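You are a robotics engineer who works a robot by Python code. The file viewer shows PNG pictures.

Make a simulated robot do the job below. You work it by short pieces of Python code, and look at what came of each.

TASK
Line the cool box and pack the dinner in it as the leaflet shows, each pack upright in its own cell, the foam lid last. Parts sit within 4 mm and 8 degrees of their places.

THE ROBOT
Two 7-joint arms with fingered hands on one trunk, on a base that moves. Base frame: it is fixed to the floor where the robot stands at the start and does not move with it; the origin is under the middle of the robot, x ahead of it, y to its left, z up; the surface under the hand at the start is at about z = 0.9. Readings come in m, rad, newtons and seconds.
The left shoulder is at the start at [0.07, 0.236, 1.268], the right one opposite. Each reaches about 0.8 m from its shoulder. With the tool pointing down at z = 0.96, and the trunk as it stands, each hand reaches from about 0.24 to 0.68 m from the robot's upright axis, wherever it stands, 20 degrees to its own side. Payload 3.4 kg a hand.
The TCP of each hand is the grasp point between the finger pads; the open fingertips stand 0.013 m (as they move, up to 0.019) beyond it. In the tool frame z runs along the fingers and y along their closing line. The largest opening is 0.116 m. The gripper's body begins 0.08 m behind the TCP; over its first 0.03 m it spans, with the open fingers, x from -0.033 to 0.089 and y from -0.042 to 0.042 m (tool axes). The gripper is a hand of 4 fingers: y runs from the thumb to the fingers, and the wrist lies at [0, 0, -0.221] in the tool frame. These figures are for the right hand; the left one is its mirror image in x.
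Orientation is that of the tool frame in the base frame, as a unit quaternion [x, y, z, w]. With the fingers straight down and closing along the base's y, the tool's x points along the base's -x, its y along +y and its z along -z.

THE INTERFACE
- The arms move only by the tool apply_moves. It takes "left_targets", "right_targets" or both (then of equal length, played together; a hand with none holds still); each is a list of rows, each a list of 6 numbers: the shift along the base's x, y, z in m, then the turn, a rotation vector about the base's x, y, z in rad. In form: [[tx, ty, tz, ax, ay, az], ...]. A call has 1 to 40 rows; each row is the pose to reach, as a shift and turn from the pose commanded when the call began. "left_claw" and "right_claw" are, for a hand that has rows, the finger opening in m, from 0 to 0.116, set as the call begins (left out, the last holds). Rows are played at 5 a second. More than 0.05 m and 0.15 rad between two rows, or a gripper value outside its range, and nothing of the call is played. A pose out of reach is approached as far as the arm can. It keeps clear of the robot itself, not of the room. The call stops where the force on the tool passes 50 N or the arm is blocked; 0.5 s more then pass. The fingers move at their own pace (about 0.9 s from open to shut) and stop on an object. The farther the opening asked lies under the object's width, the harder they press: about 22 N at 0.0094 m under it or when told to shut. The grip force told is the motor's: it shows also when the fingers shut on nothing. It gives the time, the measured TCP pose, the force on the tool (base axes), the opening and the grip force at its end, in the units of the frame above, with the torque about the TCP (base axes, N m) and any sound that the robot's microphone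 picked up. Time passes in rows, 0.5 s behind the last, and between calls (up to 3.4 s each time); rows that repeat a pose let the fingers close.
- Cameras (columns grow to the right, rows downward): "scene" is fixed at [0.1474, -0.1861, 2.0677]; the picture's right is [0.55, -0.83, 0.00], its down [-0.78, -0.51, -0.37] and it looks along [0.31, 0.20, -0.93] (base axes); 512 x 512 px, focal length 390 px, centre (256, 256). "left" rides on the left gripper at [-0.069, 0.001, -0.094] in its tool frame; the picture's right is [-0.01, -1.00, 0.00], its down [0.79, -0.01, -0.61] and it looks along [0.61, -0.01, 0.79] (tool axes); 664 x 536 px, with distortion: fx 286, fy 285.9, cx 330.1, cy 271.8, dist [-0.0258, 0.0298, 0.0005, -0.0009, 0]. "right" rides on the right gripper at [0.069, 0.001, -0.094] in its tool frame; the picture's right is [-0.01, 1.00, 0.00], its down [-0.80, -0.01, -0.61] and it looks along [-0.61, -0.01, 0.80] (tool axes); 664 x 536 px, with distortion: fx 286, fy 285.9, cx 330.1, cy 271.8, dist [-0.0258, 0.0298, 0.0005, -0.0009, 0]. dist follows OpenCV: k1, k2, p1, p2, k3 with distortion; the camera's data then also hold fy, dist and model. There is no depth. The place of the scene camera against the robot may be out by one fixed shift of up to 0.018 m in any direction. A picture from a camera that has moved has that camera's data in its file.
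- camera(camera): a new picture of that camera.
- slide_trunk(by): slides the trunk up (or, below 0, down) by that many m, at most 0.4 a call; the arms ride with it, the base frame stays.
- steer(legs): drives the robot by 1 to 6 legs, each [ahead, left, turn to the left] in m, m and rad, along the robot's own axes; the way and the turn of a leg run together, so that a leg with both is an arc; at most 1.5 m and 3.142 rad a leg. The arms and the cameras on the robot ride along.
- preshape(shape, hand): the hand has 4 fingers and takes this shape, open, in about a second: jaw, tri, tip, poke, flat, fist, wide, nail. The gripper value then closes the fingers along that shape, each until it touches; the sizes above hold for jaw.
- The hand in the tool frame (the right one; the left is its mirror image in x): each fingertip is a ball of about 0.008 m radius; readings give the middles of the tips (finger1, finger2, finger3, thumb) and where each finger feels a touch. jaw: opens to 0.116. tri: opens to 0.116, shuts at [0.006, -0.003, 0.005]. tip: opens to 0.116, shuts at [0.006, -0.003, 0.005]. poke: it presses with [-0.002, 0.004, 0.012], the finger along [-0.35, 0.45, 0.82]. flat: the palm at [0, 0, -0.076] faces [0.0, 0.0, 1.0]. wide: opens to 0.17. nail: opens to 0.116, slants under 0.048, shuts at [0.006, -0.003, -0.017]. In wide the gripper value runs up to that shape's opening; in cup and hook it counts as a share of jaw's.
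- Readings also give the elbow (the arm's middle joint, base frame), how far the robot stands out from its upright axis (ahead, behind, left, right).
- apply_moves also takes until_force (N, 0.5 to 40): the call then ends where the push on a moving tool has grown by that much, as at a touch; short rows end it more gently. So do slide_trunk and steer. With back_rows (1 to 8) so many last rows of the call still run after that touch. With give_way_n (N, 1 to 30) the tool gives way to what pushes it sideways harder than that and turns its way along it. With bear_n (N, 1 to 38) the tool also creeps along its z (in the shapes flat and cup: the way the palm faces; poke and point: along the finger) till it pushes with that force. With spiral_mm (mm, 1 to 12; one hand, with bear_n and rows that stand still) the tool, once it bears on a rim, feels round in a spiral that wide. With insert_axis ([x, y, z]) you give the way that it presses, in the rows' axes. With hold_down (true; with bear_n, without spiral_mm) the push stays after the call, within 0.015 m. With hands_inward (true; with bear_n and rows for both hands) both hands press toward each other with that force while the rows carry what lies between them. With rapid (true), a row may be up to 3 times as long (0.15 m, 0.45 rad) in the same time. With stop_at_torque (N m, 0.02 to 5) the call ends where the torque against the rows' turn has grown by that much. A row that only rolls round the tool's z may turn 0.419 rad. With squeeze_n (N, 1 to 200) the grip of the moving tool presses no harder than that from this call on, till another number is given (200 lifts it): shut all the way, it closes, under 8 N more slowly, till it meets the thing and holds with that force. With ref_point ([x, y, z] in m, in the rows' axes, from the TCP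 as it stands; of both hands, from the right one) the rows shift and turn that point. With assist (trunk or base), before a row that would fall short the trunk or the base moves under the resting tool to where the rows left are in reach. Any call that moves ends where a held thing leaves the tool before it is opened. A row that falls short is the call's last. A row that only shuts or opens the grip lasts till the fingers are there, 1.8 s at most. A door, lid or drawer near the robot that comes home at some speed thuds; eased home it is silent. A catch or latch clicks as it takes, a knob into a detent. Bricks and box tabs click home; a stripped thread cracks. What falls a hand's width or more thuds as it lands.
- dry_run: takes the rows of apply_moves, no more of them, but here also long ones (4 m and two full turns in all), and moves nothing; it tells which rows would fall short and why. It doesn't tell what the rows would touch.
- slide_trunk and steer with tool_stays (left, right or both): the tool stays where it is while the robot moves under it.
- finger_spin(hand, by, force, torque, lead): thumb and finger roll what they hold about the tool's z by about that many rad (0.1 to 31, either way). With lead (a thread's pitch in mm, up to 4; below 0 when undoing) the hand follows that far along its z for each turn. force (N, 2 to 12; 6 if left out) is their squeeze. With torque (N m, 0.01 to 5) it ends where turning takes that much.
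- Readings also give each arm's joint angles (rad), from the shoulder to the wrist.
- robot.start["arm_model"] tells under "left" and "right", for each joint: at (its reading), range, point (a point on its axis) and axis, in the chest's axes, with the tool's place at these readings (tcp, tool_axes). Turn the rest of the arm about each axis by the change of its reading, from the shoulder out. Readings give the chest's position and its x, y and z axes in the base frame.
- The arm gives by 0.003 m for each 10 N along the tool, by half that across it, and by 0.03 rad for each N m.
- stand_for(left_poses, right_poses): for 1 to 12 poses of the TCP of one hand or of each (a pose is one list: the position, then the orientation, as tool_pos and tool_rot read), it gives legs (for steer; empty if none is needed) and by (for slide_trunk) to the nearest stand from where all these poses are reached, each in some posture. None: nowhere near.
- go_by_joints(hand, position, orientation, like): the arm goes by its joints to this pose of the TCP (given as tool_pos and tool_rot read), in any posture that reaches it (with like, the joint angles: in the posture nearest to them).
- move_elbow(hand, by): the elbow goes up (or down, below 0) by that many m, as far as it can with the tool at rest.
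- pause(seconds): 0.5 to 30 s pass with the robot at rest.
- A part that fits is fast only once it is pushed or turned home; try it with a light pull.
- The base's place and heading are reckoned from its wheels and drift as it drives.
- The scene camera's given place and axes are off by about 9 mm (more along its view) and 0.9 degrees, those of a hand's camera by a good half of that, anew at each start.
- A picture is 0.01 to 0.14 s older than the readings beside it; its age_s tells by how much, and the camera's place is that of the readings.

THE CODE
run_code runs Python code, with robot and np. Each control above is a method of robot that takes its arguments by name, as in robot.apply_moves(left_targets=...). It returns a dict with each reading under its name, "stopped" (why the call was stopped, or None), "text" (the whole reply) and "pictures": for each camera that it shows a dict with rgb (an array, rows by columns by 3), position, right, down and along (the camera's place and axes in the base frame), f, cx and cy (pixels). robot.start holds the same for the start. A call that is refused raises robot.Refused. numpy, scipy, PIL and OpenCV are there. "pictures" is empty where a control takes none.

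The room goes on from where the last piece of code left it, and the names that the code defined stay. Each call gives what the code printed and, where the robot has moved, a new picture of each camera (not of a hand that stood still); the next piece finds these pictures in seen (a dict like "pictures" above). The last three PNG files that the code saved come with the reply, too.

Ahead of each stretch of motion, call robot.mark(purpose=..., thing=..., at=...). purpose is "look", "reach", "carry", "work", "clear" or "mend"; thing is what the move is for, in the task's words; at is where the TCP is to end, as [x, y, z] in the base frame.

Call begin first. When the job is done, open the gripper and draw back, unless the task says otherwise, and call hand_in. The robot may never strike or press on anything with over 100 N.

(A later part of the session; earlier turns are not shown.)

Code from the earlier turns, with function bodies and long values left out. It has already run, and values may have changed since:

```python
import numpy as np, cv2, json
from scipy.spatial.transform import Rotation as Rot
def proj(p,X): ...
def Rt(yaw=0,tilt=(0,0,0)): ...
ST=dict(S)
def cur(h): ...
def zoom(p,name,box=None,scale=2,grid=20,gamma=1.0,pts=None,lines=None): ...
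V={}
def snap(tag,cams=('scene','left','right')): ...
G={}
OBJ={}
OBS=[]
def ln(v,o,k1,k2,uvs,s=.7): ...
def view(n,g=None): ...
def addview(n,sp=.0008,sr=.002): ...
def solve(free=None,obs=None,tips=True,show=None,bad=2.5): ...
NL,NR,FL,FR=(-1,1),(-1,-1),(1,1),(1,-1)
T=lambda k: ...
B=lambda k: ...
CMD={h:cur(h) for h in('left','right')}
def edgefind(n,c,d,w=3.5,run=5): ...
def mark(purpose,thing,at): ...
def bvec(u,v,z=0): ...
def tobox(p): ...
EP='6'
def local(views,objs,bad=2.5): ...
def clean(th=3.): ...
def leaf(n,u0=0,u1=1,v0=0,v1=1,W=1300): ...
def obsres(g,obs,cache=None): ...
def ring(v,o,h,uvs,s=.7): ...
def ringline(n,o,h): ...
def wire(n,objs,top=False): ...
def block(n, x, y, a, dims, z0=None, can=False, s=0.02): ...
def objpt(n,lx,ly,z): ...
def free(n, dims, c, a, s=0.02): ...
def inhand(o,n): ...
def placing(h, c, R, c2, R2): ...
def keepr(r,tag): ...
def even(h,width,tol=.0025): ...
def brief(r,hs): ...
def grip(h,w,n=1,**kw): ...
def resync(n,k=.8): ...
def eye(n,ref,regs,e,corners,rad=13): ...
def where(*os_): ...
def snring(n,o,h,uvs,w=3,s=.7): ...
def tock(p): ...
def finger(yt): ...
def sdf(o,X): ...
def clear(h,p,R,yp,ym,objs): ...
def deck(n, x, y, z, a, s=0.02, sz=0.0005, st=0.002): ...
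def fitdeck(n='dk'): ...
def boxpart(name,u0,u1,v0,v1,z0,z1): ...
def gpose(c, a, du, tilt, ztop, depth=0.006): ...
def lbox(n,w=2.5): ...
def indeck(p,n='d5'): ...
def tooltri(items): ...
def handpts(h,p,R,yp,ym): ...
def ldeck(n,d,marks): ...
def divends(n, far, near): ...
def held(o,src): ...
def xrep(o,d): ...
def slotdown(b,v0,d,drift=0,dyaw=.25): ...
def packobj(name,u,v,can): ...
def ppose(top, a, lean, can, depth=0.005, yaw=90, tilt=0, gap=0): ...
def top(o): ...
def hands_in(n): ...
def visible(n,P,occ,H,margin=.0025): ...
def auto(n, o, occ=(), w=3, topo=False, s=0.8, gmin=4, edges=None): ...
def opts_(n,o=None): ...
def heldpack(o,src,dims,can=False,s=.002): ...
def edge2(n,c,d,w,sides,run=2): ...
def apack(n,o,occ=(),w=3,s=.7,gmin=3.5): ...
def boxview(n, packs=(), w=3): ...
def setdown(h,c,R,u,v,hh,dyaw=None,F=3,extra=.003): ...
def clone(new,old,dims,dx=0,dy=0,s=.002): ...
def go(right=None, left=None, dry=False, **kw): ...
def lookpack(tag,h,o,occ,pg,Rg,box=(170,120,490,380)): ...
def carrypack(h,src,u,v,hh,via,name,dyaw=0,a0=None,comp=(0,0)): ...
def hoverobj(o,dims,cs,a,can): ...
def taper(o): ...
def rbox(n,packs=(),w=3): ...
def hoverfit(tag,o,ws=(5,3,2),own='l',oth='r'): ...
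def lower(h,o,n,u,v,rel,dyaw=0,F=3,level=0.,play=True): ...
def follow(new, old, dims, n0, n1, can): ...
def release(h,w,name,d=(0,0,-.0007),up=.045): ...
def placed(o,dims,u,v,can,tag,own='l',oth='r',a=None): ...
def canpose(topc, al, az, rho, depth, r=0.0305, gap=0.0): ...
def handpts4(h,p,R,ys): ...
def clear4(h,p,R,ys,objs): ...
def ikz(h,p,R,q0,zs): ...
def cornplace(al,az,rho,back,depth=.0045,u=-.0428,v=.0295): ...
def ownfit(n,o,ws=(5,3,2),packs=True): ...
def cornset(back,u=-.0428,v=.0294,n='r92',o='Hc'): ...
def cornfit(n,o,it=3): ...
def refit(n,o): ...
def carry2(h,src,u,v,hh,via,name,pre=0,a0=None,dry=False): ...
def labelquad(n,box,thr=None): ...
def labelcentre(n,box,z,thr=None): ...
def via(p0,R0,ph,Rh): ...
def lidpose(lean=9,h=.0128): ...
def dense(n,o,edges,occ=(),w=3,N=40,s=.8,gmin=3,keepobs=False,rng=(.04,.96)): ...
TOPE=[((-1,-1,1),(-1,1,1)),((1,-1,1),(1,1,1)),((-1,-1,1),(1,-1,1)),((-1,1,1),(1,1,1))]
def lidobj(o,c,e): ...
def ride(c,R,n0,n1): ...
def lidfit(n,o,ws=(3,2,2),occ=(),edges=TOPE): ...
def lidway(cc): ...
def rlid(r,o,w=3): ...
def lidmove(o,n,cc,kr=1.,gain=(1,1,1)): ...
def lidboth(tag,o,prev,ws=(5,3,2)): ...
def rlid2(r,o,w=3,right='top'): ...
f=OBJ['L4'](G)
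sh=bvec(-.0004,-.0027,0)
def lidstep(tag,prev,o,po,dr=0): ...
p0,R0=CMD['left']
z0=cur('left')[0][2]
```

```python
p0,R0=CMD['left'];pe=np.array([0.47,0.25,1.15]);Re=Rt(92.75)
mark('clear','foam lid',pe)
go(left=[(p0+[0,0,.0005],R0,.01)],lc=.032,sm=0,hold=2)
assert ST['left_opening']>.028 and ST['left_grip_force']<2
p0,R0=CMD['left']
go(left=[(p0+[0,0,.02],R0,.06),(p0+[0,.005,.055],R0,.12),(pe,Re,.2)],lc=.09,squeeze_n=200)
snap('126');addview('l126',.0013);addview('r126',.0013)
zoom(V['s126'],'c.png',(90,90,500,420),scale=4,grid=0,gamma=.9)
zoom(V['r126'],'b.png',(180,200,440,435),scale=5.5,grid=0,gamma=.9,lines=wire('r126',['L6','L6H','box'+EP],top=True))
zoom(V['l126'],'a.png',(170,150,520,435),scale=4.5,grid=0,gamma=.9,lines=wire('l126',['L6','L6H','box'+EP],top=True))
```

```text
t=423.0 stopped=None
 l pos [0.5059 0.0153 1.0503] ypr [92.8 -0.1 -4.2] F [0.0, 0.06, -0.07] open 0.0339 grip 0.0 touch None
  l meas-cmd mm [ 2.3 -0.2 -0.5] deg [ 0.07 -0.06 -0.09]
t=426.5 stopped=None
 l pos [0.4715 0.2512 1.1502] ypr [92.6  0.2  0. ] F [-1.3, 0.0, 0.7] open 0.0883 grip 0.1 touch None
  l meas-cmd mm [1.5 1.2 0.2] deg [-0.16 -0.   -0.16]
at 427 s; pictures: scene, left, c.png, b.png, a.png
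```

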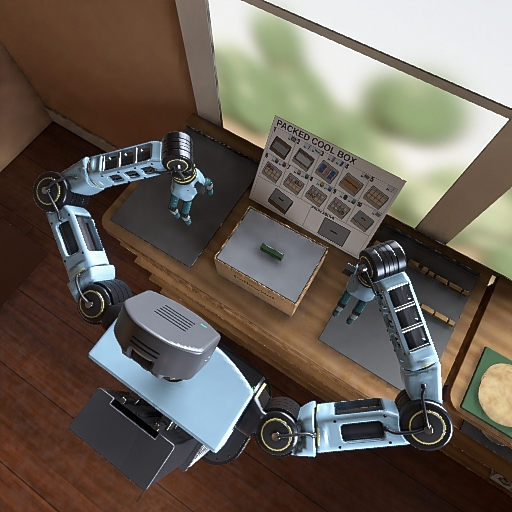

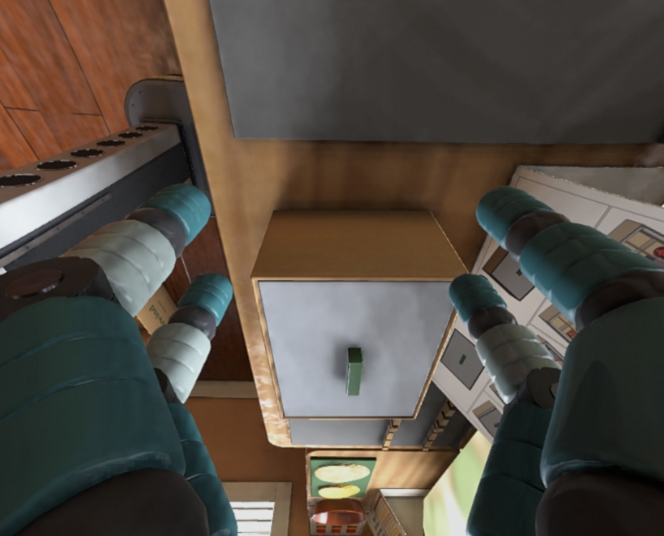

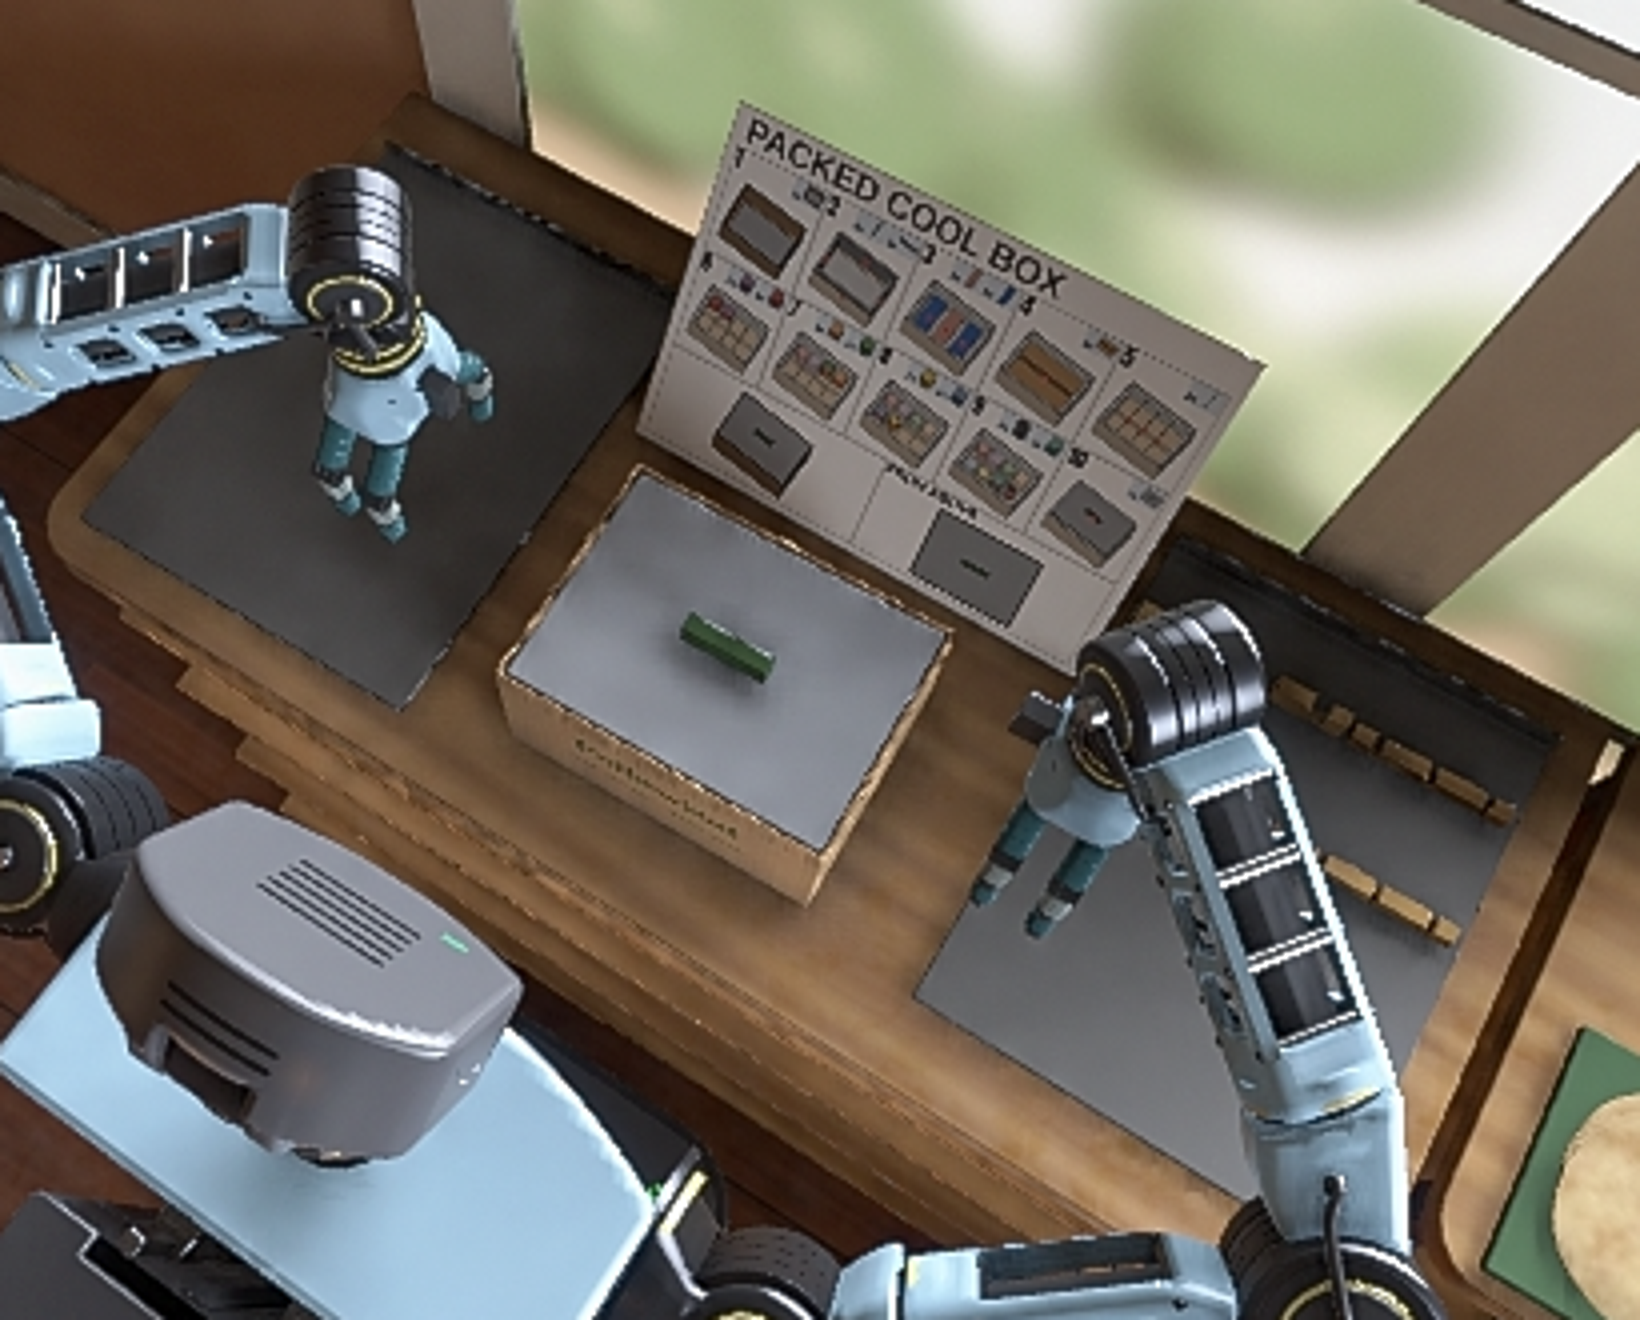

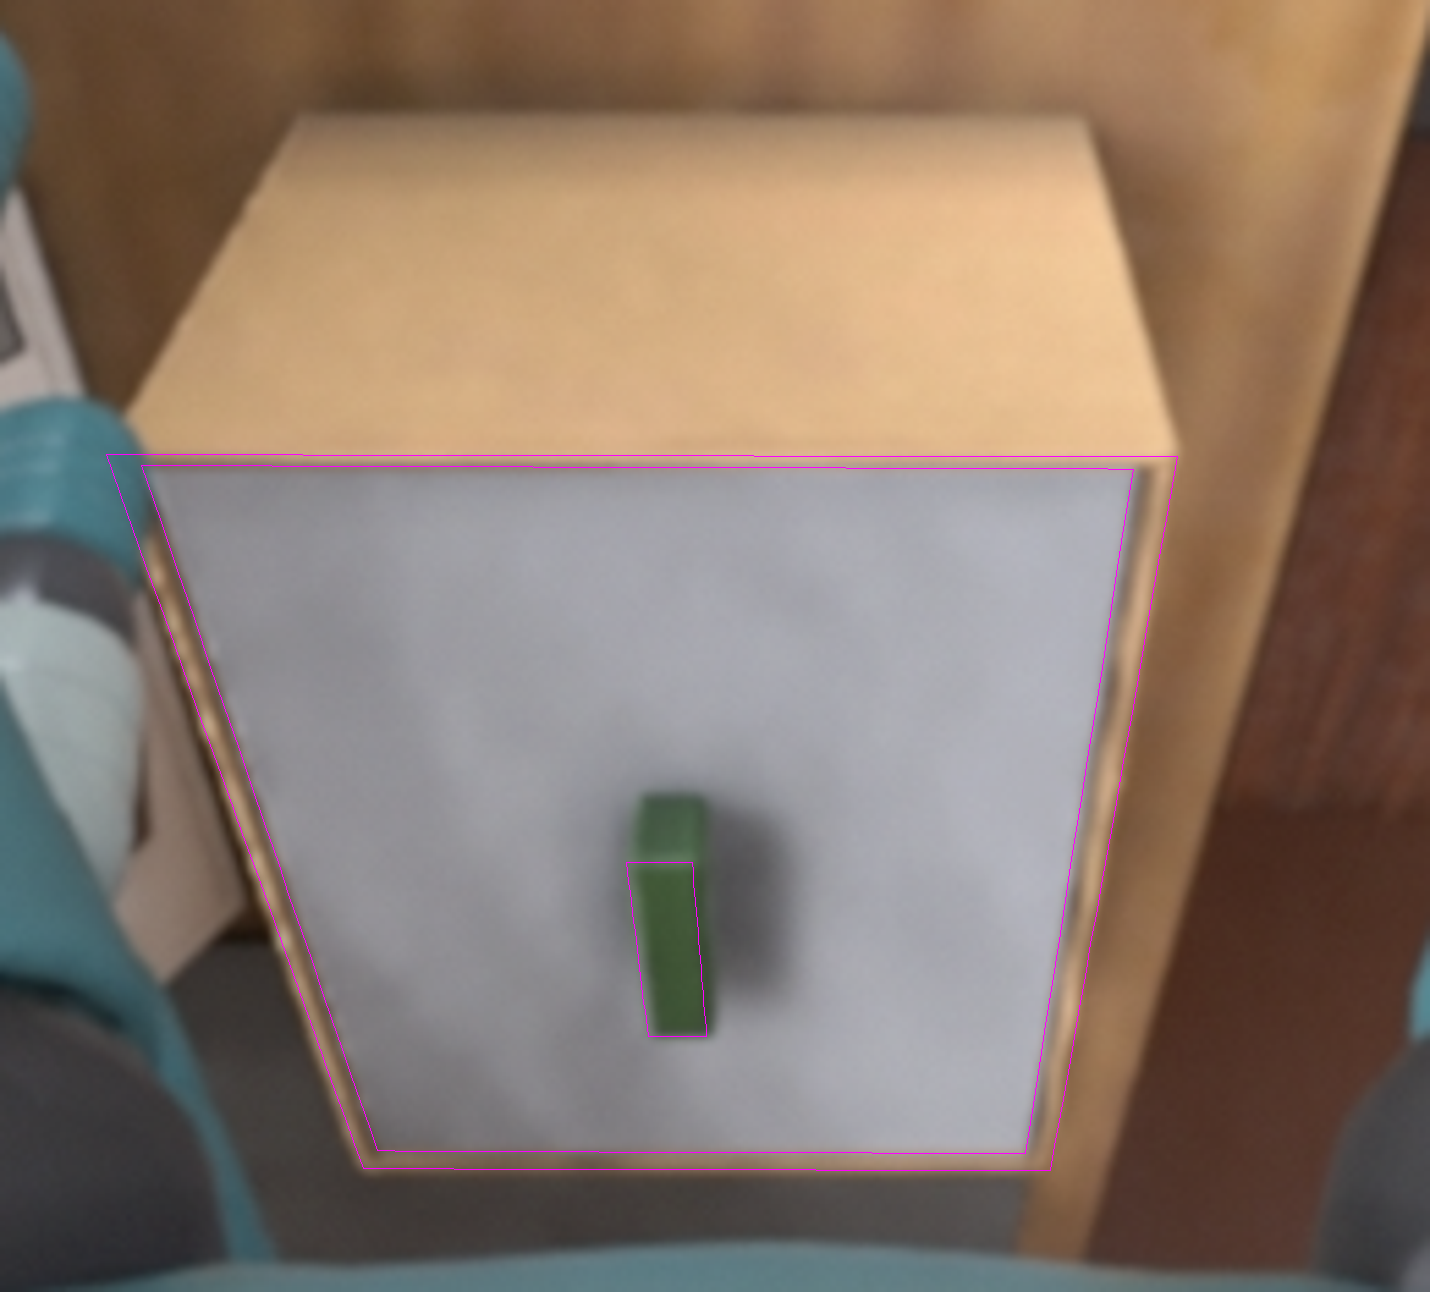

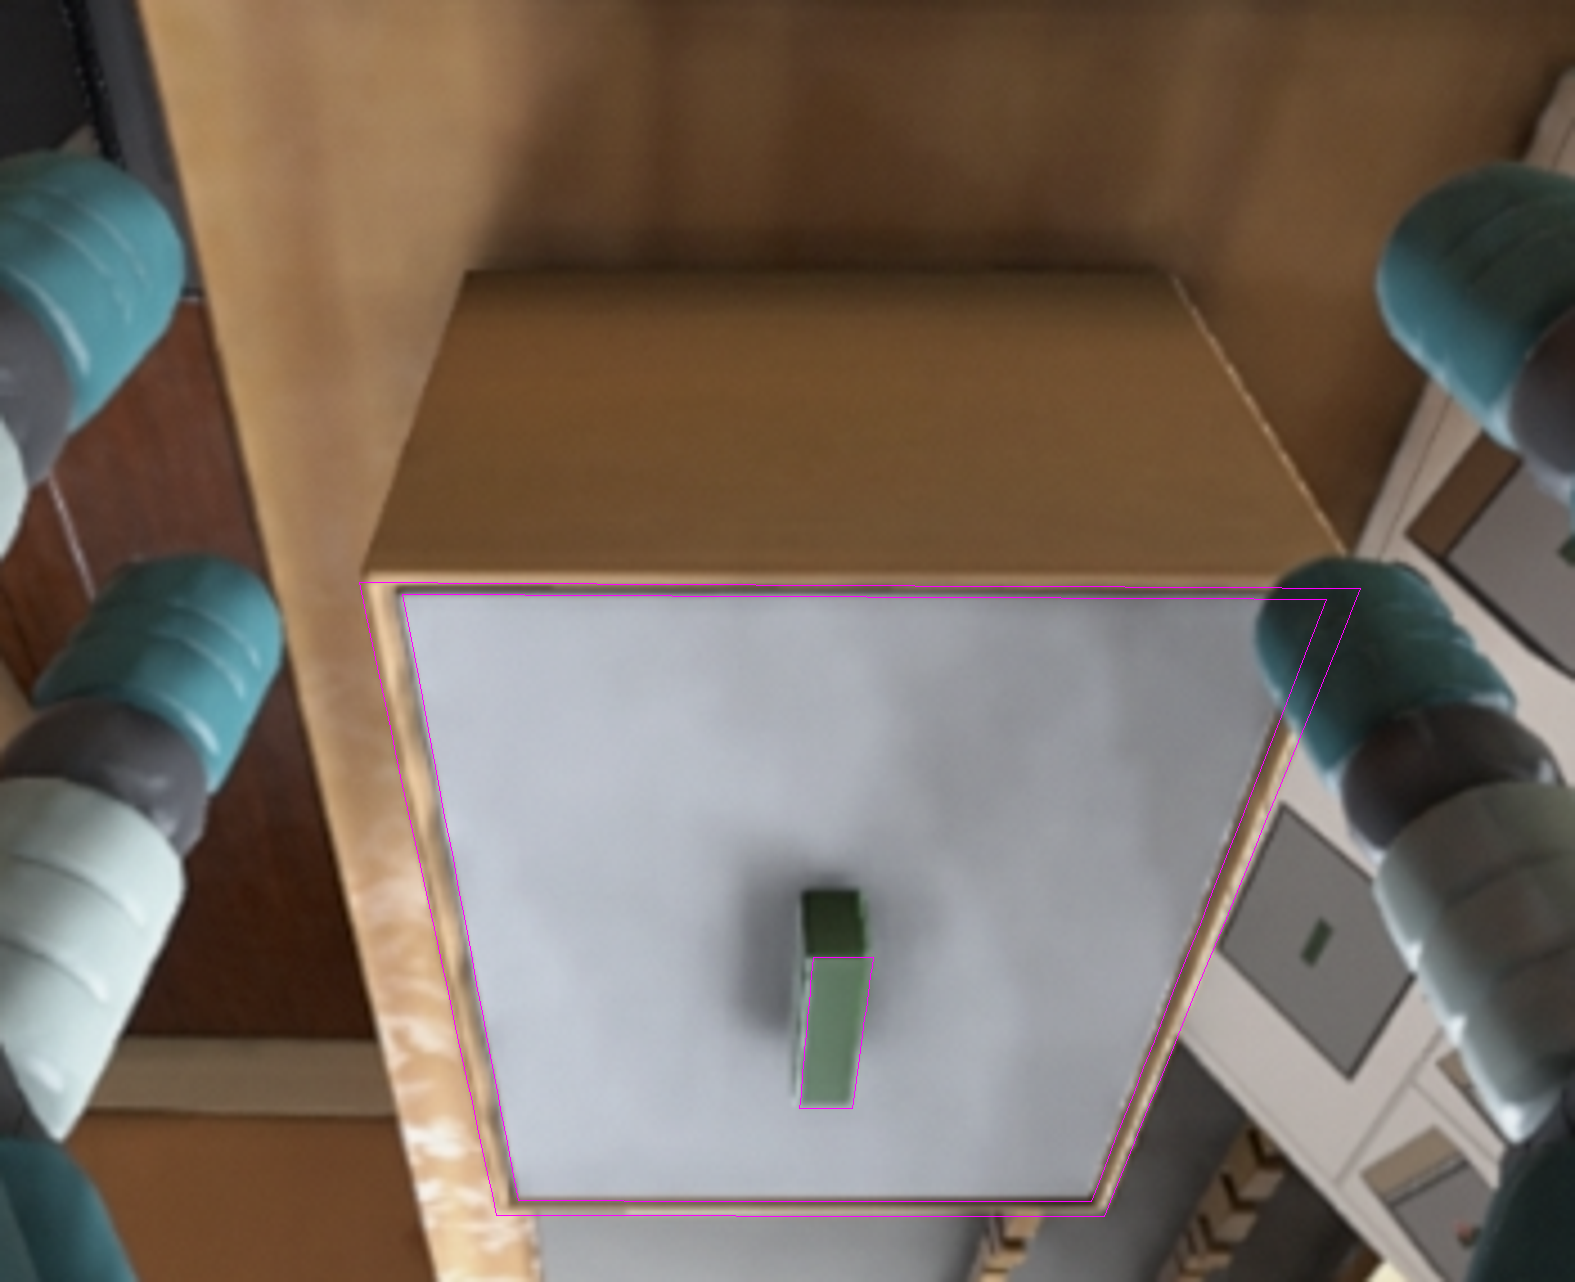

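Request:
hand_in()

```text
Handed in.
```

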